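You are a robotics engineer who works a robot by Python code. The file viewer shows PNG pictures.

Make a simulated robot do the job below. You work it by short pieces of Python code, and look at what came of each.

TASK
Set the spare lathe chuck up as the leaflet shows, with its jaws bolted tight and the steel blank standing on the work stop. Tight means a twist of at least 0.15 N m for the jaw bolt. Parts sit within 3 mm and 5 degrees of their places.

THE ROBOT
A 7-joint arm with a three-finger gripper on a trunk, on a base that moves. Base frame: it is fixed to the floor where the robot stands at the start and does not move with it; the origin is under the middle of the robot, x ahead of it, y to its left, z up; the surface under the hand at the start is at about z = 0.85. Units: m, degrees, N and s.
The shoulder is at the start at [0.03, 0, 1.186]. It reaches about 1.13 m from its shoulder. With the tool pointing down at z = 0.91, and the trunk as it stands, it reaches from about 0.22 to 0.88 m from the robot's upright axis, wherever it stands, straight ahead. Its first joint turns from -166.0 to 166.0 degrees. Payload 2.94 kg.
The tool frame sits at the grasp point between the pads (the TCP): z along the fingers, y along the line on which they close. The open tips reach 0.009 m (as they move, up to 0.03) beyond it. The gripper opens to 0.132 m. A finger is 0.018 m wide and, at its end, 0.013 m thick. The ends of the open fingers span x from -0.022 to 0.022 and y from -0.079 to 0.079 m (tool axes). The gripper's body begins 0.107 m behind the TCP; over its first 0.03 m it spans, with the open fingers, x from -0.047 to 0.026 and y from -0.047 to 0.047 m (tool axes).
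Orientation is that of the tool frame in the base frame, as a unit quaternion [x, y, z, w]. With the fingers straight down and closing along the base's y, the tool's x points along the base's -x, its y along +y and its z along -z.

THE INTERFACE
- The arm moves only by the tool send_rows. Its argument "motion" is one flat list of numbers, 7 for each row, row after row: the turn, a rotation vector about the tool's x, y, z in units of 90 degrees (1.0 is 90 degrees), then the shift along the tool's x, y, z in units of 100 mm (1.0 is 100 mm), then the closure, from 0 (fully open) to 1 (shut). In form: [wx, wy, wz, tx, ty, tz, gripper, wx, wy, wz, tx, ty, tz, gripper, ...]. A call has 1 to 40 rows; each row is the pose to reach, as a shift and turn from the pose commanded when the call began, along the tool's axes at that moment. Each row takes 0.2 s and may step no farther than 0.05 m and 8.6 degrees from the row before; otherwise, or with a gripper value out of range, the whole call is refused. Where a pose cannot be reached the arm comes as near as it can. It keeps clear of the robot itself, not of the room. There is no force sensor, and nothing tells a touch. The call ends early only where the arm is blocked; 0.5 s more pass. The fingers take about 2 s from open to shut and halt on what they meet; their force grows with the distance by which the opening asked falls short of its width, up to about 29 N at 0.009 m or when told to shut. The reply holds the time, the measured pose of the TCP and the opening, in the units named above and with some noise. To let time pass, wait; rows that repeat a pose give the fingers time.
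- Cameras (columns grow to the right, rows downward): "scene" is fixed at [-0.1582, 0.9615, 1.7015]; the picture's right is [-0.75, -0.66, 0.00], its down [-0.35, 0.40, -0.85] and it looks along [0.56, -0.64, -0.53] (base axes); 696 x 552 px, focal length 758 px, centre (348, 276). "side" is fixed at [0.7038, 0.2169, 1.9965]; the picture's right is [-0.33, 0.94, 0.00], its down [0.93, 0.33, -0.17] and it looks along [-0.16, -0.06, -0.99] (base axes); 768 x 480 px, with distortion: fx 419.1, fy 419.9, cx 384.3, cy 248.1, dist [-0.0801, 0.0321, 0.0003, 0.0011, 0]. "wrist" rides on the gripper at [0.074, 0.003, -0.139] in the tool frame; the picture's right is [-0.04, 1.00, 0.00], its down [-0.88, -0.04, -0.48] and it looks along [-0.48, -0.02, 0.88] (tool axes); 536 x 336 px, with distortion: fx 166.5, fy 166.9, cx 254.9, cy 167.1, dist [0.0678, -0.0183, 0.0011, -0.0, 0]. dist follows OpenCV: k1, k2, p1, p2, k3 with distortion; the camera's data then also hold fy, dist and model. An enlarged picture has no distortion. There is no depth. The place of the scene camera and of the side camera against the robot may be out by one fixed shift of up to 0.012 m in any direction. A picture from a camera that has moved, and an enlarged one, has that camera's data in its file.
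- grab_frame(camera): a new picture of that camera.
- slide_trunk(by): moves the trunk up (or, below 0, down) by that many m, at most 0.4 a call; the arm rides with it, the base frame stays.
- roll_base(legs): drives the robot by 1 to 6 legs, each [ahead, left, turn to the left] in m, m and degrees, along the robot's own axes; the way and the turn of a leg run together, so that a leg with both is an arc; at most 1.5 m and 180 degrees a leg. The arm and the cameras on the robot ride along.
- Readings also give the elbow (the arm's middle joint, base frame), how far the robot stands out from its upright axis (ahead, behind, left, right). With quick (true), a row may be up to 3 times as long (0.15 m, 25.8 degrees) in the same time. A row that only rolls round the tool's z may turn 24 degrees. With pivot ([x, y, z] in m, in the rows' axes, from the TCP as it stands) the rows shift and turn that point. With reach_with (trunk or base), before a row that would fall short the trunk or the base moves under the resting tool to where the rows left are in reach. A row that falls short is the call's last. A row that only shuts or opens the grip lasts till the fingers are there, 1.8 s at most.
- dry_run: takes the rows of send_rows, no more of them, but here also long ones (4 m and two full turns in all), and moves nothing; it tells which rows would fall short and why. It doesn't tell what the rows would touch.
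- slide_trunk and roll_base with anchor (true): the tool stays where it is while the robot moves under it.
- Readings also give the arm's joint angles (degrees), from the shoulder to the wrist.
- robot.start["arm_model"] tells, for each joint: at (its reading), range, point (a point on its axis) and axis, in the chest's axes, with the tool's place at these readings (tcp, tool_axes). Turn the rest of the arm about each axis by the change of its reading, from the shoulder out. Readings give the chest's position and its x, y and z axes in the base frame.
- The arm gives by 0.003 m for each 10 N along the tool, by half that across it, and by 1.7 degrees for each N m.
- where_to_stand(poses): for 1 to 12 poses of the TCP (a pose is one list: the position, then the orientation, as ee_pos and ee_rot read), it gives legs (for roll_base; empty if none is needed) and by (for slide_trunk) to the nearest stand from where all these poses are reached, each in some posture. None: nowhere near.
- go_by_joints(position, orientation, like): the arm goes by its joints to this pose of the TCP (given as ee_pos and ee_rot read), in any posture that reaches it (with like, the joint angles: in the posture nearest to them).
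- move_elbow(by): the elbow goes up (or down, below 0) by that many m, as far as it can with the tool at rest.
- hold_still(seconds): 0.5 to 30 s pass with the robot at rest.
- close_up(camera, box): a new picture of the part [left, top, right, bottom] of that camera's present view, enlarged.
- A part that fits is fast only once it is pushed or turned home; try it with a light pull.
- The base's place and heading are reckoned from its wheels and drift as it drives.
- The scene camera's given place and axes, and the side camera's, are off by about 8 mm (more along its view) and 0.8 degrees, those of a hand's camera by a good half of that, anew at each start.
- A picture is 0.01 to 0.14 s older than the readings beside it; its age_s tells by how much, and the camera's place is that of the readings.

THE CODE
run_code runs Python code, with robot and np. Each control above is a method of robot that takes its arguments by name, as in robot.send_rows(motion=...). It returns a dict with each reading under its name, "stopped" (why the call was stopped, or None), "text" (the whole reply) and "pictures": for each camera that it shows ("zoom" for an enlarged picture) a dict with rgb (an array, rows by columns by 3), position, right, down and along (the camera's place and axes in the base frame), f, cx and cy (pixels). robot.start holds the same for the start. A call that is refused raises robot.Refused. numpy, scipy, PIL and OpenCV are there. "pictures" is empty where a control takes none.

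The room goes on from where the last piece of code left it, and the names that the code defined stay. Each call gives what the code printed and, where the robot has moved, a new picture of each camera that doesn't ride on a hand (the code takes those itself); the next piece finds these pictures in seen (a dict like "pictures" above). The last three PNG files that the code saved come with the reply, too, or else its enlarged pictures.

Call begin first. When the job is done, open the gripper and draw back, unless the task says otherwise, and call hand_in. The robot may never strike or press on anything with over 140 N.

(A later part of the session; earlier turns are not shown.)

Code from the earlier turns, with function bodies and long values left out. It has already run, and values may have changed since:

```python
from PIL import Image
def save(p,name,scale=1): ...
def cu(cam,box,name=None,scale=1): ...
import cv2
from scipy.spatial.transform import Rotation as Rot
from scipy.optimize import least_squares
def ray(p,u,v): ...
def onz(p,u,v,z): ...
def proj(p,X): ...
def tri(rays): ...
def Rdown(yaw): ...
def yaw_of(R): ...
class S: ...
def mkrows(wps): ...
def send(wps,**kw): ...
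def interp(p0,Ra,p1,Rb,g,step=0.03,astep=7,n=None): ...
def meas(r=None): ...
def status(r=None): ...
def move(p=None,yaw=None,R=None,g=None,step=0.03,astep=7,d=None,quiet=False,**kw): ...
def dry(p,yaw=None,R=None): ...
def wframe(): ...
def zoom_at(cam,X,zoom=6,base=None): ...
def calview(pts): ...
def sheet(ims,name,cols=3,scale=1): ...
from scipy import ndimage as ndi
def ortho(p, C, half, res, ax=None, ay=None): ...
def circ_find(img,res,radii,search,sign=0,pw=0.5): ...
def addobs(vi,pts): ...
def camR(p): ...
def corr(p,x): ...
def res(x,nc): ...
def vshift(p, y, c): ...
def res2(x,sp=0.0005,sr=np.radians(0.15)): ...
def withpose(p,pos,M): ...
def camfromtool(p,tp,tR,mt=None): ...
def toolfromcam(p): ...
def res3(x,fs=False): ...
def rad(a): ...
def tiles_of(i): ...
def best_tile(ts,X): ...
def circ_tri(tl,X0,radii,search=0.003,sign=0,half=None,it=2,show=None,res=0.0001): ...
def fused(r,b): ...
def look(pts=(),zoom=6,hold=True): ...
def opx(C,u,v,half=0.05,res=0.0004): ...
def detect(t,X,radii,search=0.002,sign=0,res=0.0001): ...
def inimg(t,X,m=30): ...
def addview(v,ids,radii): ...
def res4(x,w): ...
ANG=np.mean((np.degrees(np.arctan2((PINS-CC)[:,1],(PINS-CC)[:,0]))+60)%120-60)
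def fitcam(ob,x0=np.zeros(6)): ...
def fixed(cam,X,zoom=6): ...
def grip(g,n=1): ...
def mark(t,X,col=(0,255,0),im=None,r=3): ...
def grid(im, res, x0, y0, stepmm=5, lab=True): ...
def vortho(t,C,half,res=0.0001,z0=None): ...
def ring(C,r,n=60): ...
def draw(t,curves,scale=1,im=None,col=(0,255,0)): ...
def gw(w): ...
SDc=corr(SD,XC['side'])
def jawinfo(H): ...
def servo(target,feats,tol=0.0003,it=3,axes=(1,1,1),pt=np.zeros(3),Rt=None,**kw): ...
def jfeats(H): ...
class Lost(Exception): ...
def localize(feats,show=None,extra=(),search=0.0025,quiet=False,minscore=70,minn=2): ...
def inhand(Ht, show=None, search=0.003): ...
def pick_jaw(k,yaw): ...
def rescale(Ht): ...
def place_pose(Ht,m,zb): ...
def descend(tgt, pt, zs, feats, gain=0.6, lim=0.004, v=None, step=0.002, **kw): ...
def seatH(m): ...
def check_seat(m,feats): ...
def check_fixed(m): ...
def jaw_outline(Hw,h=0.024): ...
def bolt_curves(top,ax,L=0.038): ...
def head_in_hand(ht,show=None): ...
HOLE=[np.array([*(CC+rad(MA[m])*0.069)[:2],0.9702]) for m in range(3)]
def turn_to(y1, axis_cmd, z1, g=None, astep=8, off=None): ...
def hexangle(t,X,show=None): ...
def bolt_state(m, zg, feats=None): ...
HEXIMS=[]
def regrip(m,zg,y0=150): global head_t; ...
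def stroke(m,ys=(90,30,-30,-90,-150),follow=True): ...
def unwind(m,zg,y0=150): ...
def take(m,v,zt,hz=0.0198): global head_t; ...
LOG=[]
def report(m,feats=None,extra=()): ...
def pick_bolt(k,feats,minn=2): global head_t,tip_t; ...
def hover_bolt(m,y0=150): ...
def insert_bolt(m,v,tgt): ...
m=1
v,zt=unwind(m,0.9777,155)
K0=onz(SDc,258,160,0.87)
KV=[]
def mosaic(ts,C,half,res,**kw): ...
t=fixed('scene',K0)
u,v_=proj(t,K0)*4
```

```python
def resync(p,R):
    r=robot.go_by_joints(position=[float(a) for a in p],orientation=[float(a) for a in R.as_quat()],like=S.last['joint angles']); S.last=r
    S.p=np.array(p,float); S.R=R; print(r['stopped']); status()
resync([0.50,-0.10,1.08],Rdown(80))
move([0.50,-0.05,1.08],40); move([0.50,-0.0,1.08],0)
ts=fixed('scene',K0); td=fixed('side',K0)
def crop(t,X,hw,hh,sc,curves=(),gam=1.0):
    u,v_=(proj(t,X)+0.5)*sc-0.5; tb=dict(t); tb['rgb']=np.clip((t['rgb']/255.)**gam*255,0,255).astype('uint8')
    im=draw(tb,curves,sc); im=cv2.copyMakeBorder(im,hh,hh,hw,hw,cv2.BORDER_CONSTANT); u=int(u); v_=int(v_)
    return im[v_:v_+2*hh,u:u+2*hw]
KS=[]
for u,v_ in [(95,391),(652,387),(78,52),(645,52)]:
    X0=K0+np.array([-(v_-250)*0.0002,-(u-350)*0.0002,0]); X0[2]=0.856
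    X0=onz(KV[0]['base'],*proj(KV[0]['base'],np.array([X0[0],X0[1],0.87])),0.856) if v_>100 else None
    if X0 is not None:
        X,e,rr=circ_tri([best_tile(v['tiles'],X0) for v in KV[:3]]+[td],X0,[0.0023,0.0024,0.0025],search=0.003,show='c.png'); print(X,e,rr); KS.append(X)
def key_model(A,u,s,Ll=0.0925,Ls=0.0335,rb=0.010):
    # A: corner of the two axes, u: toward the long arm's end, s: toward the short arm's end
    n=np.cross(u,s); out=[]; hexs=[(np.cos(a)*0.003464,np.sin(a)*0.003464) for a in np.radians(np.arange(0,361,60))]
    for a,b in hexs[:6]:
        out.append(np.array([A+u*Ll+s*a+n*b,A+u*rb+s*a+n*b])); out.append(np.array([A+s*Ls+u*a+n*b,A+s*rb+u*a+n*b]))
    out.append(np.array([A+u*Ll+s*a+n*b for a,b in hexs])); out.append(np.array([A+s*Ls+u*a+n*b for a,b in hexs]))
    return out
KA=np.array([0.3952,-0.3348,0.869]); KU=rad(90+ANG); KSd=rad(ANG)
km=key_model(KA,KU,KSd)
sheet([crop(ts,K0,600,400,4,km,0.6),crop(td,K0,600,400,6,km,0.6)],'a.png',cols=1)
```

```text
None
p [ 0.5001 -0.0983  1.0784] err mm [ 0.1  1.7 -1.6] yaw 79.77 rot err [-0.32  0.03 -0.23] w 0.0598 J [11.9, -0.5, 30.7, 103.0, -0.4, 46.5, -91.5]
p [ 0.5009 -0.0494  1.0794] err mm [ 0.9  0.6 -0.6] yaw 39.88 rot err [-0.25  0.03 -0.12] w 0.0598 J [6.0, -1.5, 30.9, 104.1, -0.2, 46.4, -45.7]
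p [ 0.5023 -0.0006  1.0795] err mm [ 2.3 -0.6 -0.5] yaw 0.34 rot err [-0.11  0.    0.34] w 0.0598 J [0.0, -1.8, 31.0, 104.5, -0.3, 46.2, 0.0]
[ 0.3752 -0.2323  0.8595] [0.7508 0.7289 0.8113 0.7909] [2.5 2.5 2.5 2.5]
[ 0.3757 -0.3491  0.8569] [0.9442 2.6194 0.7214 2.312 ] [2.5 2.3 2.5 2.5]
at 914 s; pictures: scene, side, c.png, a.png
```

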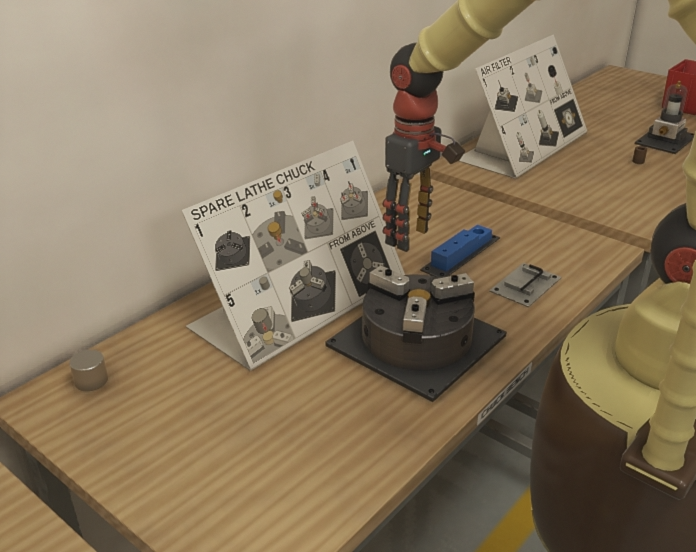

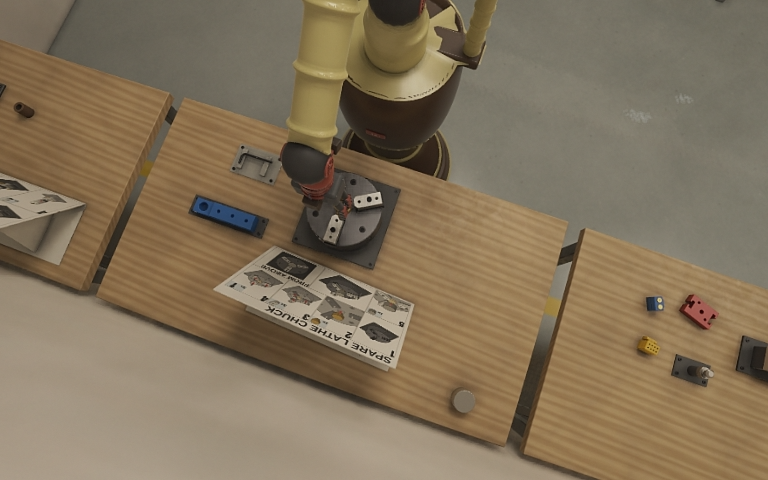

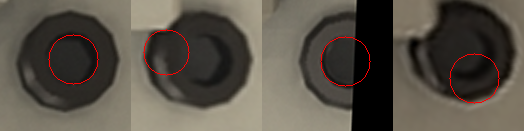

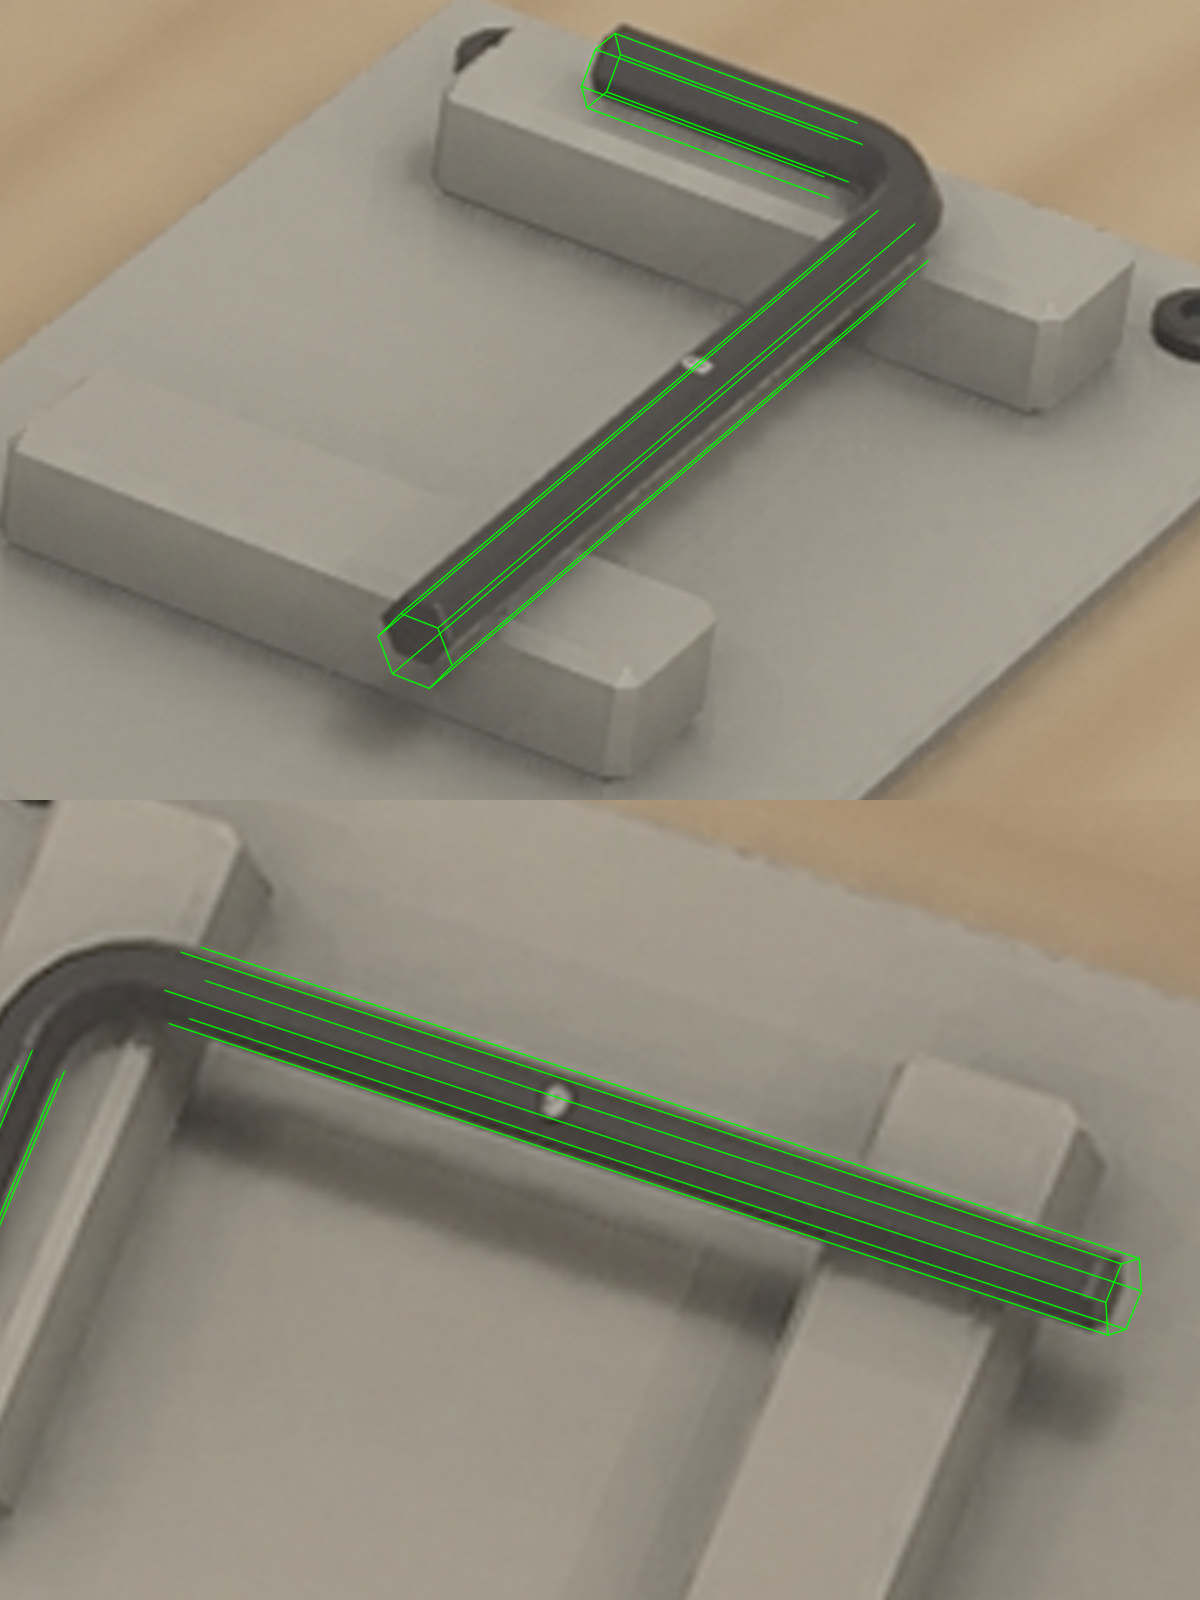

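```python
from scipy.spatial import ConvexHull
KP=dict(Ll=0.091,Ls=0.0335,af=0.0058)
def prisms(kp):
    # key frame: x along the long arm, y along the short arm, z normal
    rc=kp['af']/np.sqrt(3); h=[(np.cos(a)*rc,np.sin(a)*rc) for a in np.radians(np.arange(0,360,60))]
    L=np.array([[0.013,a,b] for a,b in h]+[[kp['Ll'],a,b] for a,b in h]); Sx=np.array([[a,0.013,b] for a,b in h]+[[a,kp['Ls'],b] for a,b in h])
    return [L,Sx]
def key_curves(A,Rk,kp=None):
    out=[]
    for P in prisms(kp or KP):
        W=A+Rk.apply(P); out+=[W[[i,i+6]] for i in range(6)]+[W[[6,7,8,9,10,11,6]]]
    return out
def key_edges(t,A,Rk,kp,k=5,mask=None,thr=2.5):
    g_=ndi.gaussian_filter(np.log(t['rgb'].astype('float32').mean(2)+15)*40,0.7); H,W=g_.shape; E=[]
    for pi,P in enumerate(prisms(kp)):
        uv=proj(t,A+Rk.apply(P)); hv=ConvexHull(uv).vertices; c=uv.mean(0)
        for a,b in zip(hv,np.roll(hv,-1)):
            if a<6 and b<6: continue
            d=uv[b]-uv[a]; ln=np.linalg.norm(d)
            if ln<4: continue
            n=np.array([d[1],-d[0]])/ln; n*=np.sign(n@(uv[a]-c))
            for f in (np.arange(int(ln/4))+0.5)/int(ln/4):
                q=uv[a]+d*f; Xk=P[a]*(1-f)+P[b]*f
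                if mask is not None and not mask(Xk): continue
                if not(k+2<q[0]<W-k-3 and k+2<q[1]<H-k-3): continue
                s=np.arange(-k,k+0.01,0.25); pr=np.mean([ndi.map_coordinates(g_,(q[None]+s[:,None]*n+o*d/ln).T[::-1],order=1) for o in (-1,0,1)],0); gr=np.gradient(pr)*4
                i=np.argmax(gr)
                if gr[i]<thr or i in(0,len(s)-1): continue
                E.append((t,pi,a,b,f,n,q+s[i]*n))
    return E
def fit_key(tl,A,Rk,free=(),ks=(8,5,3),mask=None,sp=0.003,sr=3,**kw):
    kp=dict(KP); A0=A.copy(); R0_=Rk; x=np.r_[np.zeros(6),[kp[n] for n in free]]
    def un(x):
        q=dict(kp); q.update(dict(zip(free,x[6:]))); return A0+x[:3],Rot.from_rotvec(x[3:6])*R0_,q
    for k in ks:
        E=[e for t in tl for e in key_edges(t,*un(x),k=k,mask=mask,**kw)]
        def f(x):
            A,Rk,q=un(x); Ps=[A+Rk.apply(P) for P in prisms(q)]; cache={}; o=[]
            for t,pi,a,b,fr,n,uv in E:
                key=(id(t),pi)
                if key not in cache: cache[key]=proj(t,Ps[pi])
                U=cache[key]; o.append(n@(U[a]*(1-fr)+U[b]*fr-uv)/0.7)
            return np.r_[o,x[:3]/sp,x[3:6]/np.radians(sr)]
        s=least_squares(f,x,x_scale=0.001,loss='cauchy',f_scale=1.0); x=s.x
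    print('key fit: n',len(E),'median px %.2f'%(np.median(np.abs(s.fun[:-6]))*0.7),'shift',(x[:3]*1000).round(2),'turn',np.degrees(x[3:6]).round(2))
    return un(x)
Rk0=Rot.from_matrix(np.stack([KU,KSd,np.cross(KU,KSd)],1))
KA,KR,KP2=fit_key([ts,td],np.array([0.3950,-0.3348,0.8700]),Rk0,free=('Ll','Ls','af')); print(KA,KP2,KR.as_matrix())
KP=KP2
km=key_curves(KA,KR)
sheet([crop(ts,K0,600,400,4,km,0.6),crop(td,K0,800,400,6,km,0.6)],'a.png',cols=1,scale=0.8)
# stand corners: near bar top and foot, from the scene crop above and the side view
def uncrop(t,X,hw,hh,sc,u,v_):
    c=np.floor((proj(t,X)+0.5)*sc-0.5); return (c+[u-hw,v_-hh]+0.5)/sc-0.5
top=onz(ts,*uncrop(ts,K0,600,400,4,614,688),KA[2]-KP['af']/2-0.001); print('bar top edge',top)
print('bar foot',tri([ray(ts,*uncrop(ts,K0,600,400,4,611,777)),(top,np.array([0,0,1.]))]))
```

```text
key fit: n 208 median px 0.23 shift [0.84 0.29 0.38] turn [ 0.03 -0.3   0.02]
[ 0.3958 -0.3345  0.8704] {'Ll': np.float64(0.0914617657034163), 'Ls': np.float64(0.032220579094276745), 'af': np.float64(0.005565940259259376)} [[-0.007   1.      0.0053]
 [ 1.      0.007   0.0006]
 [ 0.0006  0.0053 -1.    ]]
bar top edge [ 0.3807 -0.2513  0.8666]
bar foot (array([ 0.3804, -0.2515,  0.8579]), [np.float64(0.00040024653979789095), np.float64(0.0004002465397976968)])
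at 914 s; pictures: a.png
```

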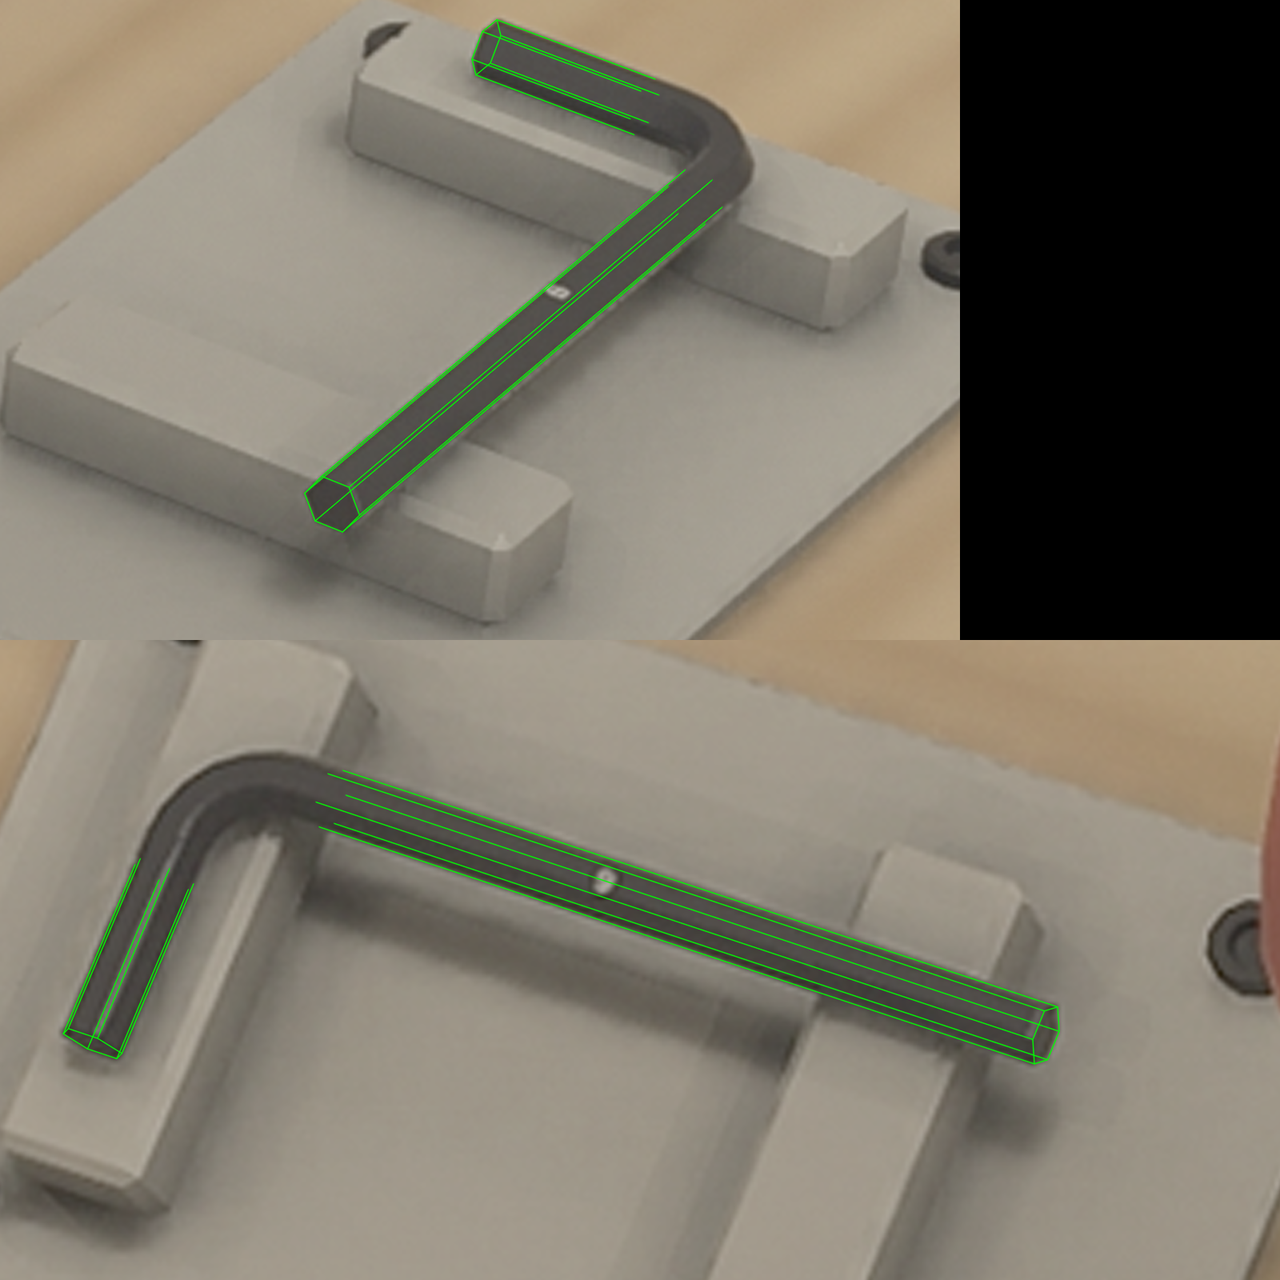

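```python
KP['af']=0.0057
KU=KR.apply([1,0,0]); KU[2]=0; KU/=np.linalg.norm(KU); KSd=np.array([KU[1],-KU[0],0]); KR=Rot.from_matrix(np.stack([KU,KSd,np.cross(KU,KSd)],1))
KA_home,KR_home=KA.copy(),KR
Rp=Rot.from_rotvec(KU*np.radians(-30))*Rdown(np.degrees(np.arctan2(KU[1],KU[0])))
print(Rp.as_matrix().T)
Gk=KA+KU*0.039
def pick_pose(zk): return Gk-Rp.apply([0,-0.00055,zk])
print(dry(pick_pose(0.018),R=Rp))
kA_t=Rp.inv().apply(KA-pick_pose(0.018)); kR_t=Rp.inv()*KR; print(kA_t,kR_t.as_matrix())
def key_R(phi):
    u=rad(phi); s=np.array([0,0,-1.]); return Rot.from_matrix(np.stack([u,s,np.cross(u,s)],1))
def use_pose(m,phi,ztip):
    Rt=key_R(phi)*kR_t.inv(); tip_t_=kA_t+kR_t.apply([0,KP['Ls'],0])
    return np.array([*HOLE[m][:2],ztip])-Rt.apply(tip_t_),Rt
for m_,ph in [(2,-16),(2,-45),(0,8),(0,-22),(1,35),(1,5),(1,-25),(1,-55)]:
    p,R=use_pose(m_,ph,0.974); print(m_,ph,p,R.apply([0,0,1]),'wrist',p-R.apply([0,0,0.268]),dry(p,R=R))
```

```text
[[ 0.007  -1.      0.    ]
 [-0.866  -0.0061 -0.5   ]
 [ 0.5     0.0035 -0.866 ]]
would fall short: row 1 (row 1: joint 3, 7 at its end (1 is at the shoulder); short by 0.043 m and 11.0 degrees; another posture of the arm reaches the last pose; with reach_with the robot looks for a place from which the rows are in reach)
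[ 0.039  -0.0005  0.018 ] [[-1.     0.    -0.   ]
 [-0.    -0.866  0.5  ]
 [ 0.     0.5    0.866]]
2 -16 [ 0.5702 -0.0152  1.0157] [ 0.2387  0.8325 -0.5   ] wrist [ 0.5062 -0.2383  1.1497] every row is in reach
2 -45 [ 0.5536 -0.0281  1.0157] [ 0.6124  0.6124 -0.5   ] wrist [ 0.3895 -0.1922  1.1497] every row is in reach
0 8 [ 0.4745 -0.0599  1.0157] [-0.1205  0.8576 -0.5   ] wrist [ 0.5069 -0.2897  1.1497] every row is in reach
0 -22 [ 0.4642 -0.079   1.0157] [ 0.3244  0.803  -0.5   ] wrist [ 0.3773 -0.2942  1.1497] every row is in reach
1 35 [0.4737 0.0792 1.0157] [-0.4967  0.7094 -0.5   ] wrist [ 0.6069 -0.111   1.1497] every row is in reach
1 5 [0.4732 0.0575 1.0157] [-0.0755  0.8627 -0.5   ] wrist [ 0.4934 -0.1737  1.1497] every row is in reach
1 -25 [0.4619 0.039  1.0157] [ 0.366   0.7849 -0.5   ] wrist [ 0.3638 -0.1714  1.1497] every row is in reach
1 -55 [0.4428 0.0286 1.0157] [ 0.7094  0.4967 -0.5   ] wrist [ 0.2527 -0.1045  1.1497] every row is in reach
at 914 s; pictures: scene, side
```

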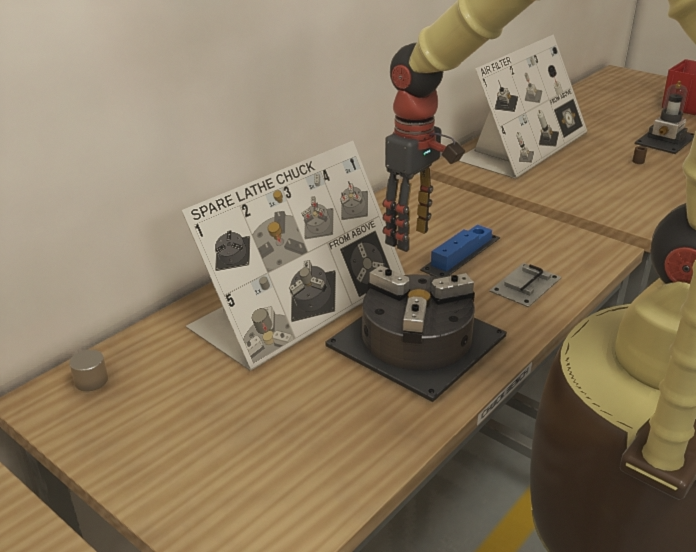

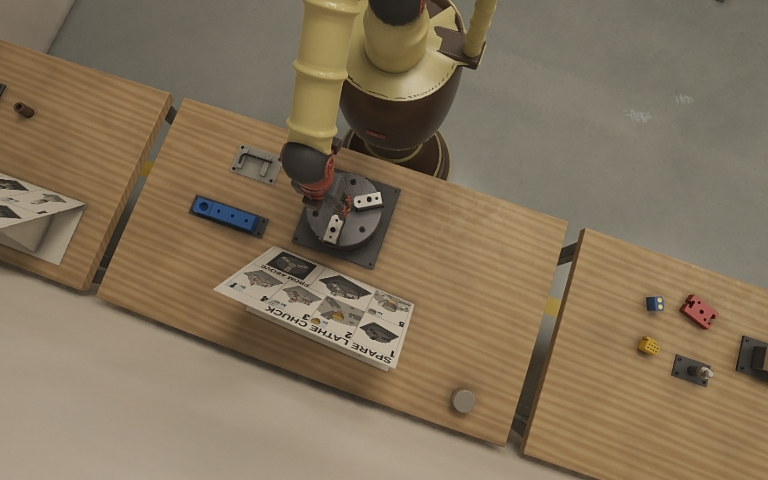

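```python
AM=robot.start['arm_model']; LIM=np.array(AM['range'])
def fk(q,chest=None):
    Rm=Rot.identity(); t=np.zeros(3); pts=[]
    for qi,q0,pt,ax in zip(q,AM['at'],AM['point'],AM['axis']):
        pts.append(Rm.apply(pt)+t)
        r_=Rot.from_rotvec(np.array(ax)/np.linalg.norm(ax)*np.radians(qi-q0)); t=t+Rm.apply(np.array(pt)-r_.apply(pt)); Rm=Rm*r_
    Rt=Rm*Rot.from_matrix(np.array(AM['tool_axes']).T); p=Rm.apply(AM['tcp'])+t
    cp=np.array(S.last['chest position']) if chest is None else chest; cR=Rot.from_matrix(np.array(S.last['chest axes']).T)
    return cp+cR.apply(p),cR*Rt,cp+cR.apply(pts)
print(fk(S.last['joint angles'])[0],S.last['ee_pos'])
def ik(p,R,q0,chest=None,w=0.00005):
    def f(q):
        a,b,_=fk(q,chest); return np.r_[(a-p)*10,(b*R.inv()).as_rotvec(),(q[:4]-q0[:4])*w]
    s=least_squares(f,np.array(q0,float),x_scale=30); return s.x
q0=np.array([45,0,37,110,-30,30,-120.])
for dz in (0,-0.08,-0.15,-0.22):
    ch=np.array(S.last['chest position'])+[0,0,dz]
    for zk in (0.018,0.12):
        print(dz,zk,ik(pick_pose(zk),Rp,q0,ch).round(1))
print(S.last['trunk travel left (down, up)'])
```

```text
[ 0.4955 -0.0004  1.082 ] [0.5023, -0.0006, 1.0795]
0 0.018 [ 53.2  10.8  45.8 112.3 -72.8 -24.9 -68.4]
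0 0.12 [ 60.   -2.8  41.6 121.  -99.1 -26.1 -46.6]
-0.08 0.018 [ 53.2   0.7  41.6 116.6 -95.  -23.8 -44.1]
-0.08 0.12 [  60.1  -11.7   36.5  122.6   59.2   30.5 -202.2]
-0.15 0.018 [  53.2   -6.8   37.5  118.3   64.5   26.5 -201.5]
-0.15 0.12 [  60.1  -17.8   32.4  121.7   46.    37.3 -186.3]
-0.22 0.018 [  53.2  -13.    33.5  118.    48.9   32.3 -183.7]
-0.22 0.12 [  60.1  -22.    28.7  118.8   37.7   45.4 -175.3]
[-0.27, 0.27]
at 914 s; pictures: none, as the robot has not moved
```

```python
def jpath(p1,R1,qguess,g=None,n=None):
    qa=np.array(S.last['joint angles']); qb=ik(p1,R1,np.array(qguess,float)); g=S.g if g is None else g
    Ea=S.R*fk(qa)[1].inv(); Eb=R1*fk(qb)[1].inv()
    n=n or int(np.abs(qb-qa).max()/4)+4
    while True:
        w=[]
        for i in range(1,n+1):
            f=i/n; E=Rot.from_rotvec(Ea.as_rotvec()*(1-f)+Eb.as_rotvec()*f)
            w.append((S.p+(p1-S.p)*f,E*fk(qa+(qb-qa)*f)[1],g))
        Rs=[S.R]+[x[1] for x in w]
        if max(np.degrees((a.inv()*b).magnitude()) for a,b in zip(Rs,Rs[1:]))<7 and np.linalg.norm(p1-S.p)/n<0.02: break
        n+=2
    print('joints to',qb.round(1),'rows',n,'lowest tool z-axis',np.max([x[1].apply([0,0,1])[2] for x in w]).round(2))
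    return w
def run_path(w,chunk=12):
    for i in range(0,len(w),chunk):
        c=w[i:i+chunk]; txt=robot.dry_run(motion=mkrows(c))['text']
        if not txt.startswith('every row'): print(i,txt); raise Lost('reach')
        r=send(c)
        if r['stopped']: raise Lost('stopped')
    status()
grip(gw(0.016))
move([0.43,-0.27,1.02],-60)
pA=pick_pose(0.06)+[0.02,0,0.09]
w=jpath(pA,Rp,[53,0,40,115,90,26,125])
print(robot.dry_run(motion=mkrows(w[:40]))['text'])
run_path(w)
```

```text
g 0.8787878787878788 w 0.016 t 915.2
p [ 0.4296 -0.271   1.0187] err mm [-0.4 -1.  -1.3] yaw -60.16 rot err [ 0.02  0.26 -0.16] w 0.016 J [34.2, 3.6, 34.3, 102.5, -0.1, 39.7, 25.9]
joints to [ 53.1  -4.7  38.8 118.4  71.3  25.1 151. ] rows 35 lowest tool z-axis -0.87
would fall short: row 31, 32, 33, 34, 35 (row 31: the arm would meet the robot's body; short by 0.0 m and 31.0 degrees; another posture of the arm reaches the last pose; with reach_with the robot looks for a place from which the rows are in reach)
p [ 0.3858 -0.2955  1.0125] err mm [0.7073 0.2236 0.431 ] yaw 90.34 rot err [-0.01 -0.08 -0.07] w 0.016 J [53.5, -0.7, 32.1, 122.7, 74.9, 24.9, 146.8]
at 927 s; pictures: scene, side
```

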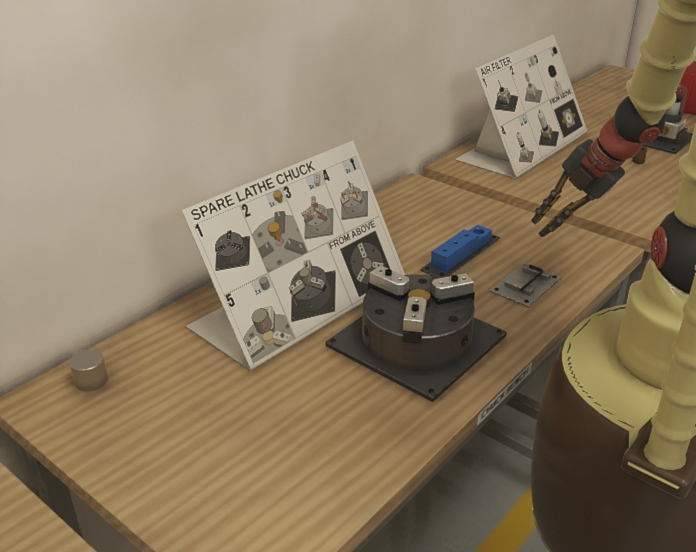

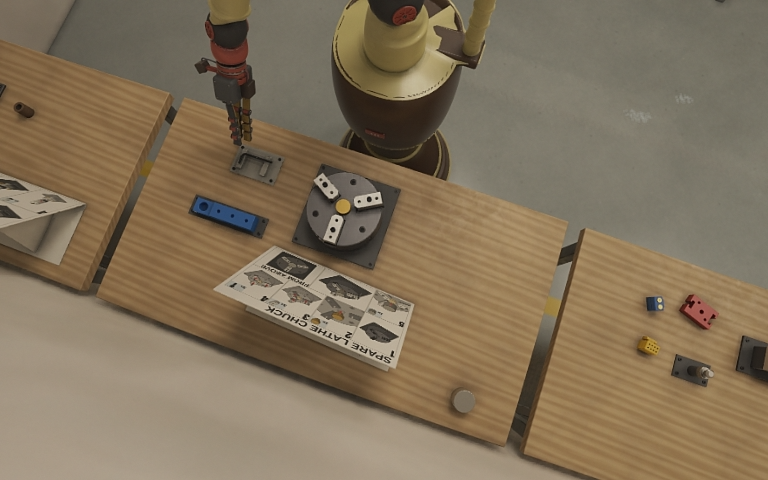

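```python
def smove(p,R=None,step=0.01,astep=5):
    run_path(interp(S.p,S.R,np.array(p,float),S.R if R is None else R,S.g,step,astep),chunk=30)
smove(pick_pose(0.046)+[0,0,0.0],step=0.012)
def key_rel(A,Rk,show=None,mask=None):
    # where the tool stands, from the key at rest on its stand (wrist picture), turn taken from the readings
    v=look([A+Rk.apply([0.01,0.012,0]),A+Rk.apply([0.06,0,0])]); tp,tR=v['T']
    A2,R2,_=fit_key(v['tiles'],A,Rk,ks=(12,6,3),sp=0.0012,sr=0.1,mask=mask)
    if show: sheet([draw(t,key_curves(A2,R2),1.5) for t in v['tiles']],show,cols=2)
    tp2=tp-(A2-A); print('key corner in tool mm',(tR.inv().apply(A2-tp)*1000).round(2),'true-cmd',((tp2-S.p)*1000).round(1),'rot',(tR*S.R.inv()).as_rotvec(degrees=True).round(2))
    return tp2,tR
tp,tR=key_rel(KA,KR,'a.png')
Image.fromarray(crop(fixed('scene',Gk),Gk,600,450,3,key_curves(KA,KR),0.7)).save('b.png')
```

```text
p [ 0.373  -0.2957  0.9107] err mm [ 0.9075 -0.0257  0.7554] yaw 90.50 rot err [-0.05 -0.08  0.09] w 0.016 J [55.3, 0.1, 53.6, 110.2, 94.7, 24.7, 123.1]
key fit: n 243 median px 0.26 shift [-3.03 -0.77  4.71] turn [-0.05  1.98  0.12]
key corner in tool mm [38.69  0.32 40.69] true-cmd [ 3.3 -0.3 -4.2] rot [-0.06 -0.09  0.05]
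at 929 s; pictures: scene, side, a.png, b.png
```

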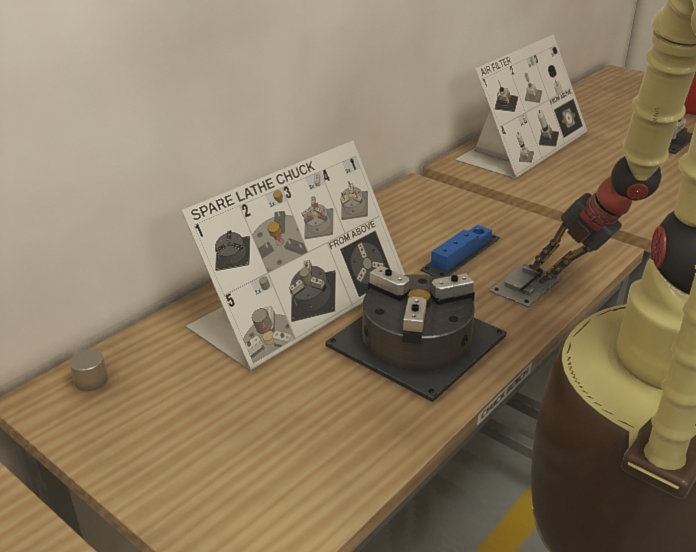

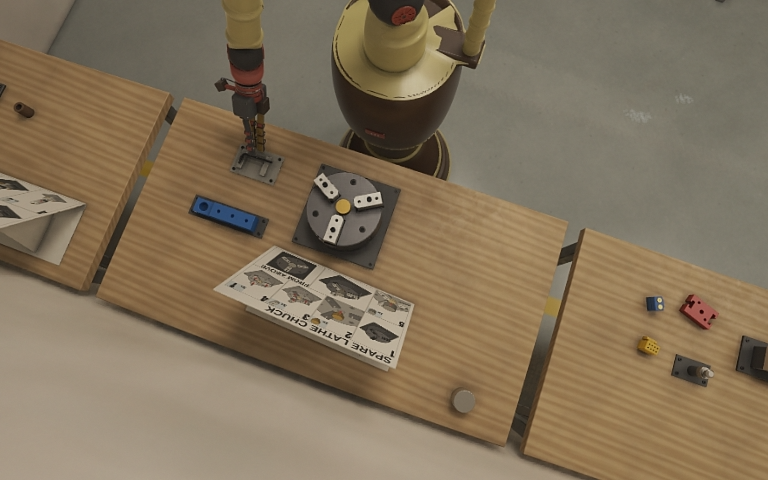

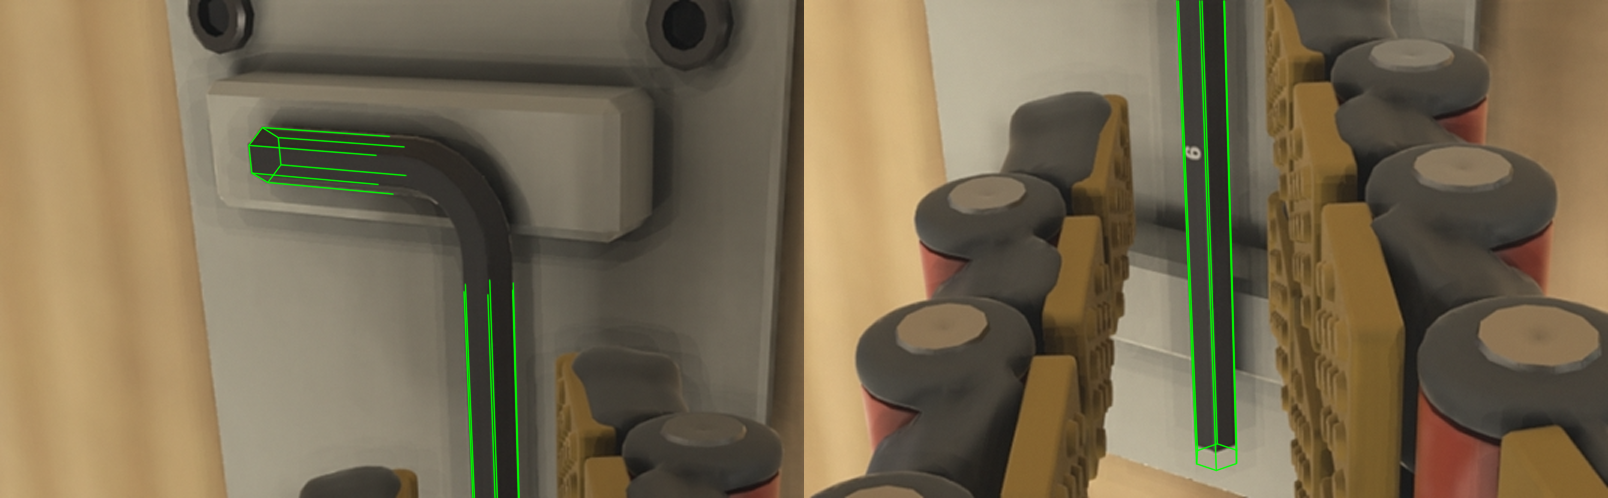

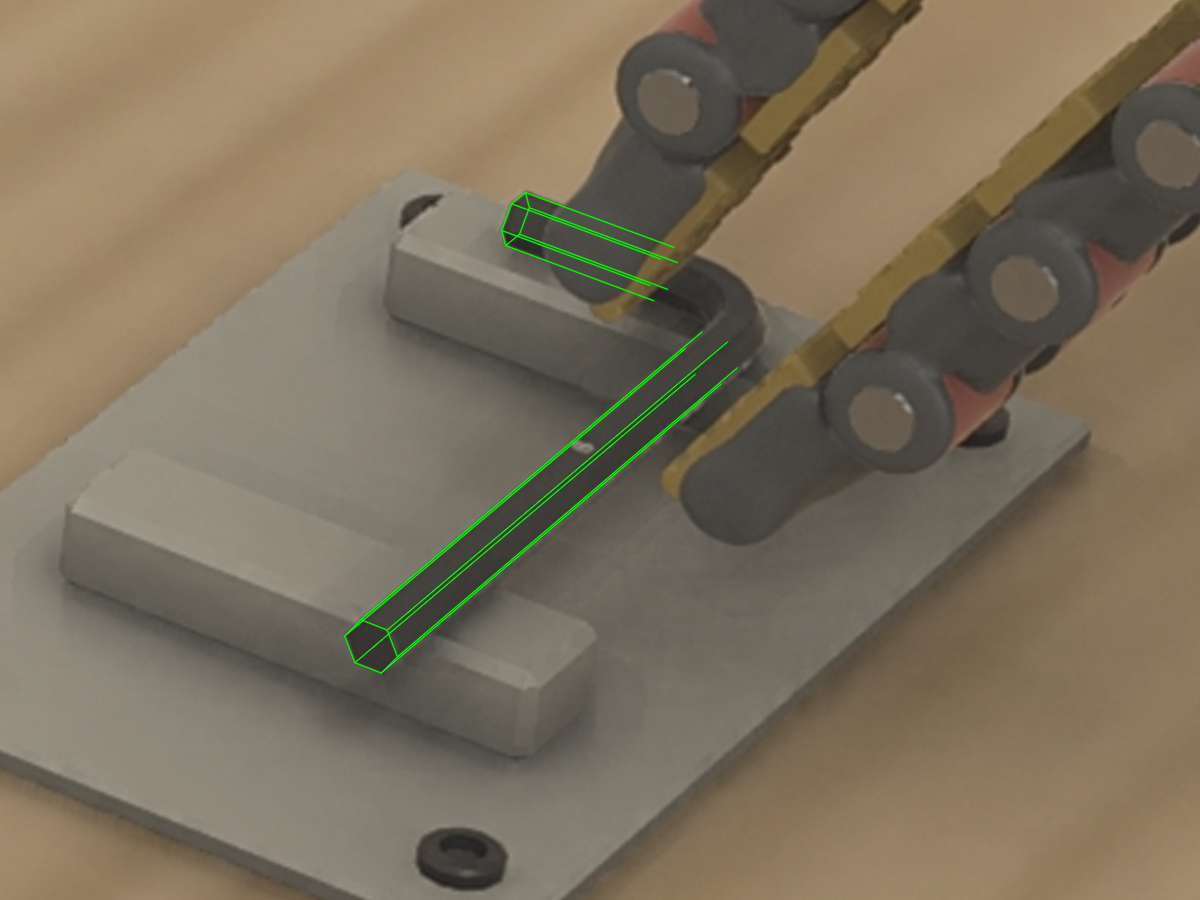

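```python
def fit_key(tl,A,Rk,free=('af',),ks=(8,5,3),mask=None,sp=0.003,sr=3,quiet=False,**kw):
    kp=dict(KP); A0=A.copy(); R0_=Rk; x=np.r_[np.zeros(6),[kp[n] for n in free]]; xf=x[6:].copy()
    def un(x):
        q=dict(kp); q.update(dict(zip(free,x[6:]))); return A0+x[:3],Rot.from_rotvec(x[3:6])*R0_,q
    for k in ks:
        E=[e for t in tl for e in key_edges(t,*un(x),k=k,mask=mask,**kw)]
        def f(x):
            A,Rk,q=un(x); Ps=[A+Rk.apply(P) for P in prisms(q)]; cache={}; o=[]
            for t,pi,a,b,fr,n,uv in E:
                key=(id(t),pi)
                if key not in cache: cache[key]=proj(t,Ps[pi])
                U=cache[key]; o.append(n@(U[a]*(1-fr)+U[b]*fr-uv))
            o=np.array(o); c=max(0.8,k/4); f.o=o
            return np.r_[np.sign(o)*c*np.sqrt(np.log1p((o/c)**2))/1.5,x[:3]/sp,x[3:6]/np.radians(sr),(x[6:]-xf)/0.0003]
        s=least_squares(f,x,x_scale=0.001); x=s.x
    f(x)
    if not quiet: print('key fit: n',len(E),'median px %.2f'%(np.median(np.abs(f.o))),'shift',(x[:3]*1000).round(2),'turn',np.degrees(x[3:6]).round(2),(x[6:]*1000).round(2))
    return un(x)
KP['af']=0.0058; KP['Ls']=0.0323; KP['Ll']=0.0916
def key_rel(A,Rk,show=None,mask=None):
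    v=look([A+Rk.apply([0.01,0.012,0]),A+Rk.apply([0.06,0,0])]); tp,tR=v['T']
    A2,R2,kp=fit_key(v['tiles'],A,Rk,ks=(12,6,3),sp=0.0007,sr=0.1,mask=mask)
    if show: sheet([draw(t,key_curves(A2,R2,kp),1.5) for t in v['tiles']],show,cols=2)
    tp2=tp-(A2-A); print('key corner in tool mm',(tR.inv().apply(A2-tp)*1000).round(2),'true-cmd',((tp2-S.p)*1000).round(1),'rot',(tR*S.R.inv()).as_rotvec(degrees=True).round(2))
    return tp2,tR
tp,tR=key_rel(KA,KR,'a.png')
smove(S.p+(pick_pose(0.030)-tp),step=0.004)
tp,tR=key_rel(KA,KR,'b.png')
Image.fromarray(crop(fixed('scene',Gk),Gk,600,450,3,key_curves(KA,KR),0.7)).save('c.png')
```

```text
key fit: n 252 median px 0.30 shift [ 0.07  0.1  -0.38] turn [-0.07 -0.01  0.08] [5.87]
key corner in tool mm [37.85  0.18 46.65] true-cmd [ 0.2 -1.1  0.9] rot [-0.06 -0.09  0.05]
p [ 0.3808 -0.2947  0.8952] err mm [ 0.9251 -0.2077 -0.0376] yaw 90.50 rot err [-0.05 -0.08  0.09] w 0.016 J [54.0, 0.8, 56.5, 107.4, 97.9, 24.4, 121.0]
key fit: n 248 median px 0.27 shift [ 0.41  0.07 -0.47] turn [-0.05 -0.01  0.02] [5.88]
key corner in tool mm [39.77 -0.73 28.94] true-cmd [ 0.6 -0.3 -0.2] rot [-0.01 -0.07  0.  ]
at 932 s; pictures: scene, side, a.png, b.png, c.png
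```

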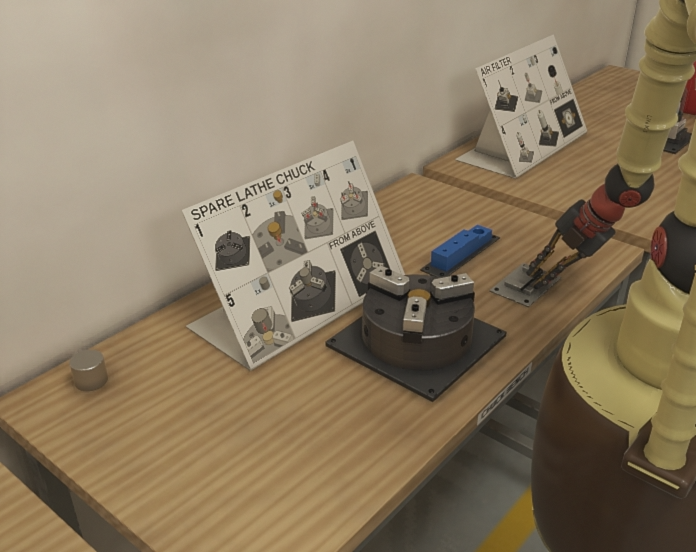

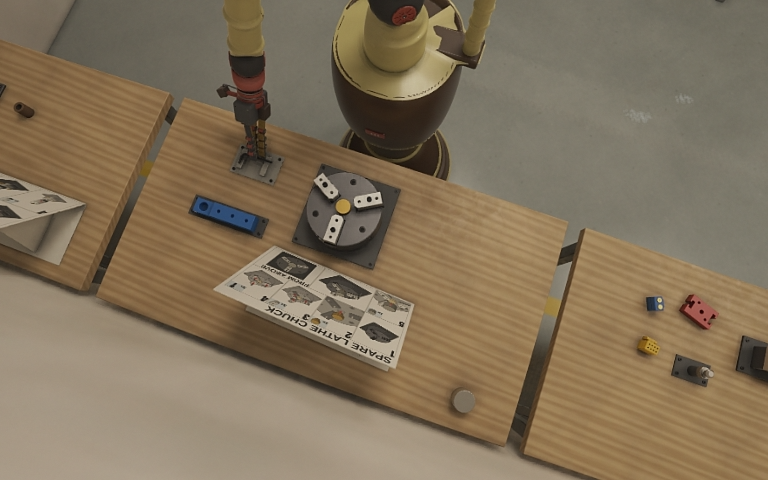

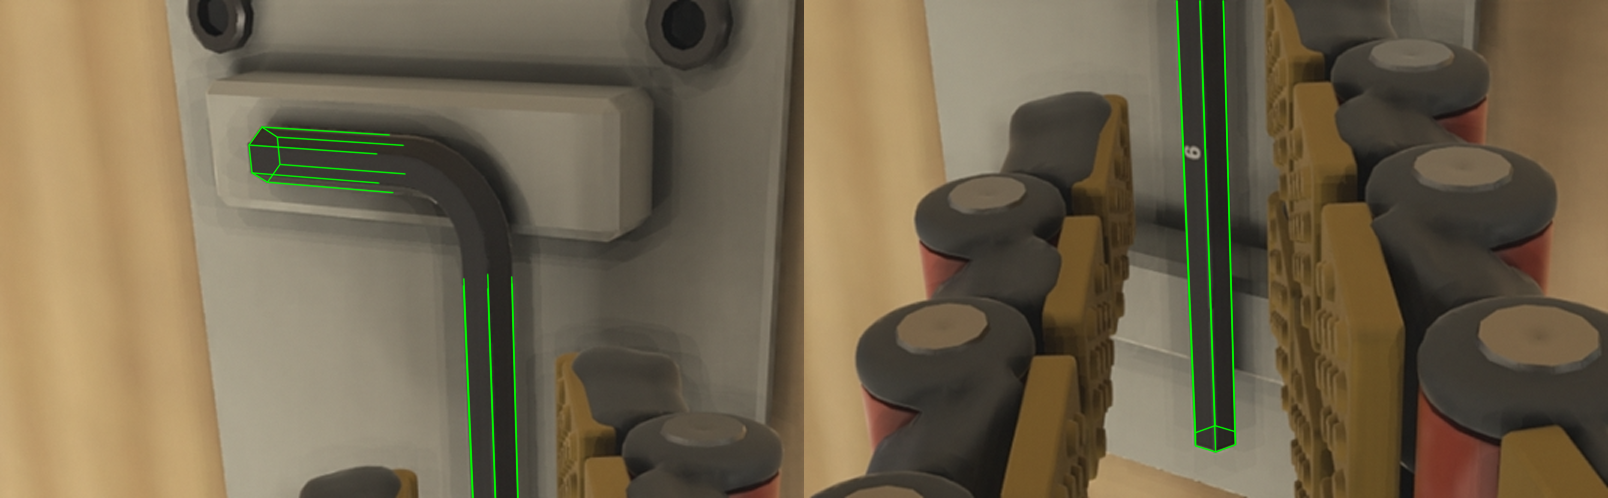

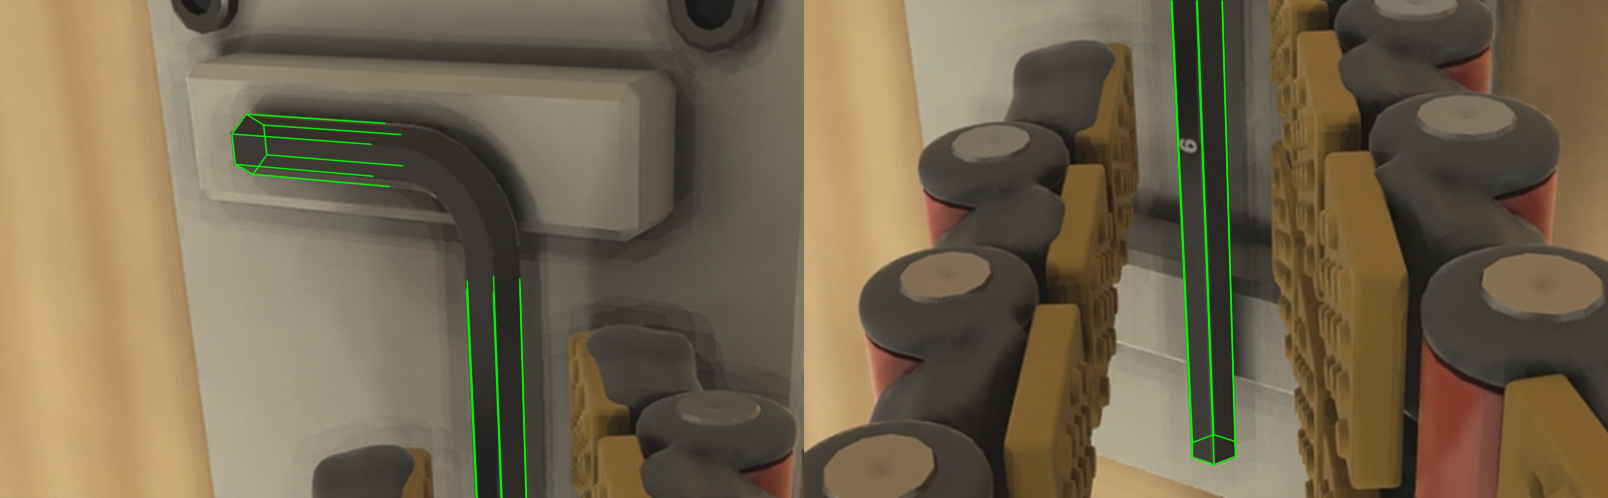

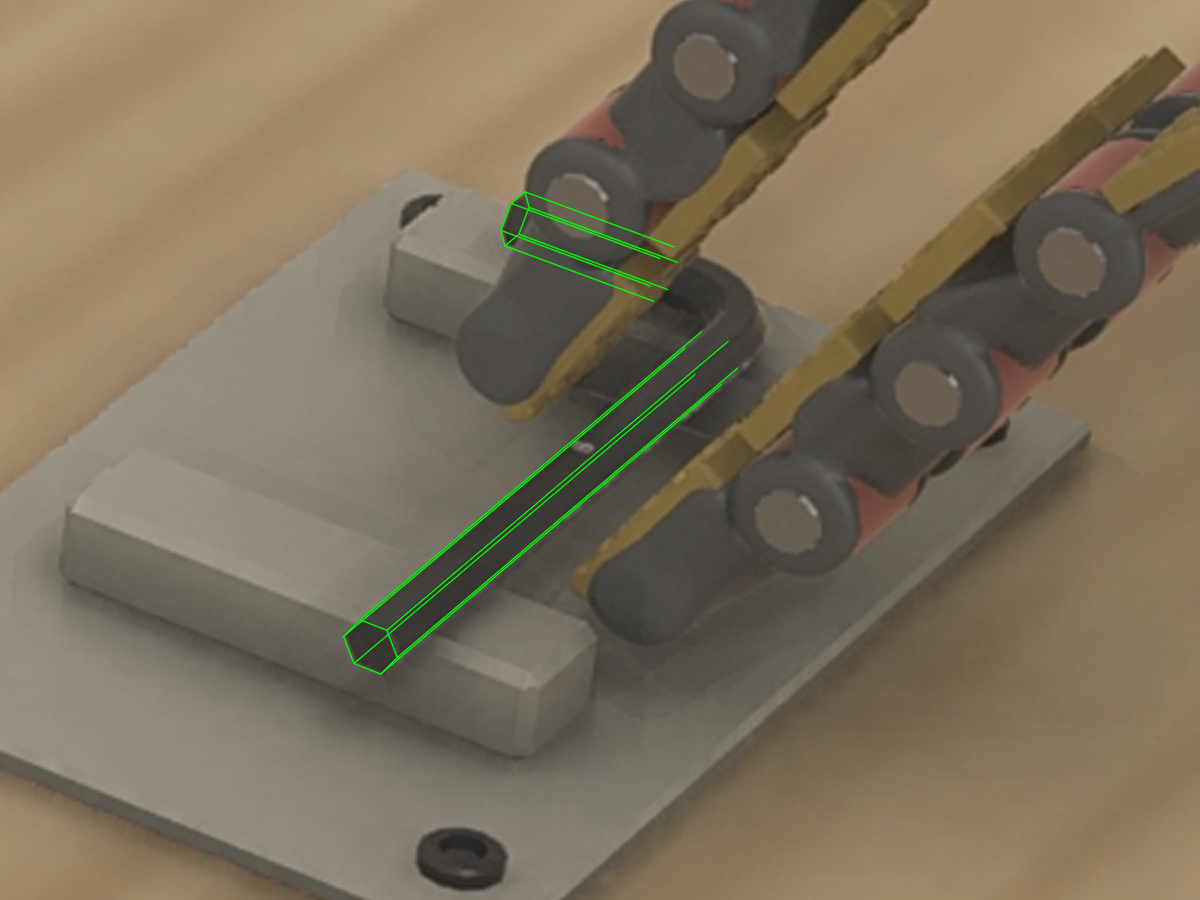

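```python
KP['af']=0.00587
grip(gw(0.0105))
mk=lambda X: not(0.012<X[0]<0.075 and X[1]<0.005) or X[0]<0.02
tp,tR=key_rel(KA,KR)
for zk in (0.023,0.0195,0.018):
    smove(S.p+(pick_pose(zk)-tp)*1.0,step=0.002)
    tp,tR=key_rel(KA,KR,'b.png',mask=mk)
Image.fromarray(crop(fixed('scene',Gk),Gk,600,450,3,key_curves(KA,KR),0.7)).save('c.png')
```

```text
g 0.9204545454545454 w 0.0101 t 932.6
key fit: n 258 median px 0.26 shift [ 0.49  0.8  -0.55] turn [-0.05  0.01  0.04] [5.87]
key corner in tool mm [40.36 -0.5  28.79] true-cmd [ 0.8  0.2 -0.2] rot [ 0.04 -0.05  0.03]
p [ 0.3824 -0.297   0.8899] err mm [-0.374  -1.1951 -0.2828] yaw 90.50 rot err [-0.05 -0.08  0.09] w 0.0101 J [53.9, 1.7, 56.7, 106.6, 98.1, 24.3, 120.8]
key fit: n 115 median px 0.44 shift [-0.38  0.02 -0.68] turn [-0.1  -0.03  0.08] [5.76]
key corner in tool mm [37.82 -1.28 23.8 ] true-cmd [-0.2 -1.   0.2] rot [ 0.01 -0.03  0.04]
p [ 0.3871 -0.2935  0.8868] err mm [ 1.5167  1.0934 -0.0195] yaw 90.50 rot err [-0.05 -0.08  0.09] w 0.0101 J [53.3, 1.8, 57.2, 106.0, 98.9, 24.2, 120.6]
key fit: n 117 median px 0.42 shift [-0.14  0.1  -0.7 ] turn [-0.07 -0.01  0.04] [5.75]
key corner in tool mm [39.13  0.73 18.88] true-cmd [ 1.2 -0.9  0.3] rot [-0.    0.02  0.05]
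p [ 0.3847 -0.2939  0.8865] err mm [-0.2421  0.8171  1.0819] yaw 90.50 rot err [-0.05 -0.08  0.09] w 0.0101 J [53.5, 1.8, 57.6, 105.8, 99.1, 24.3, 120.2]
key fit: n 106 median px 0.36 shift [-0.93  0.47 -0.28] turn [-0.07 -0.02  0.08] [5.75]
key corner in tool mm [38.98 -1.18 18.54] true-cmd [ 0.3 -0.9  0.5] rot [ 0.04 -0.01  0.05]
at 937 s; pictures: scene, side, b.png, c.png
```

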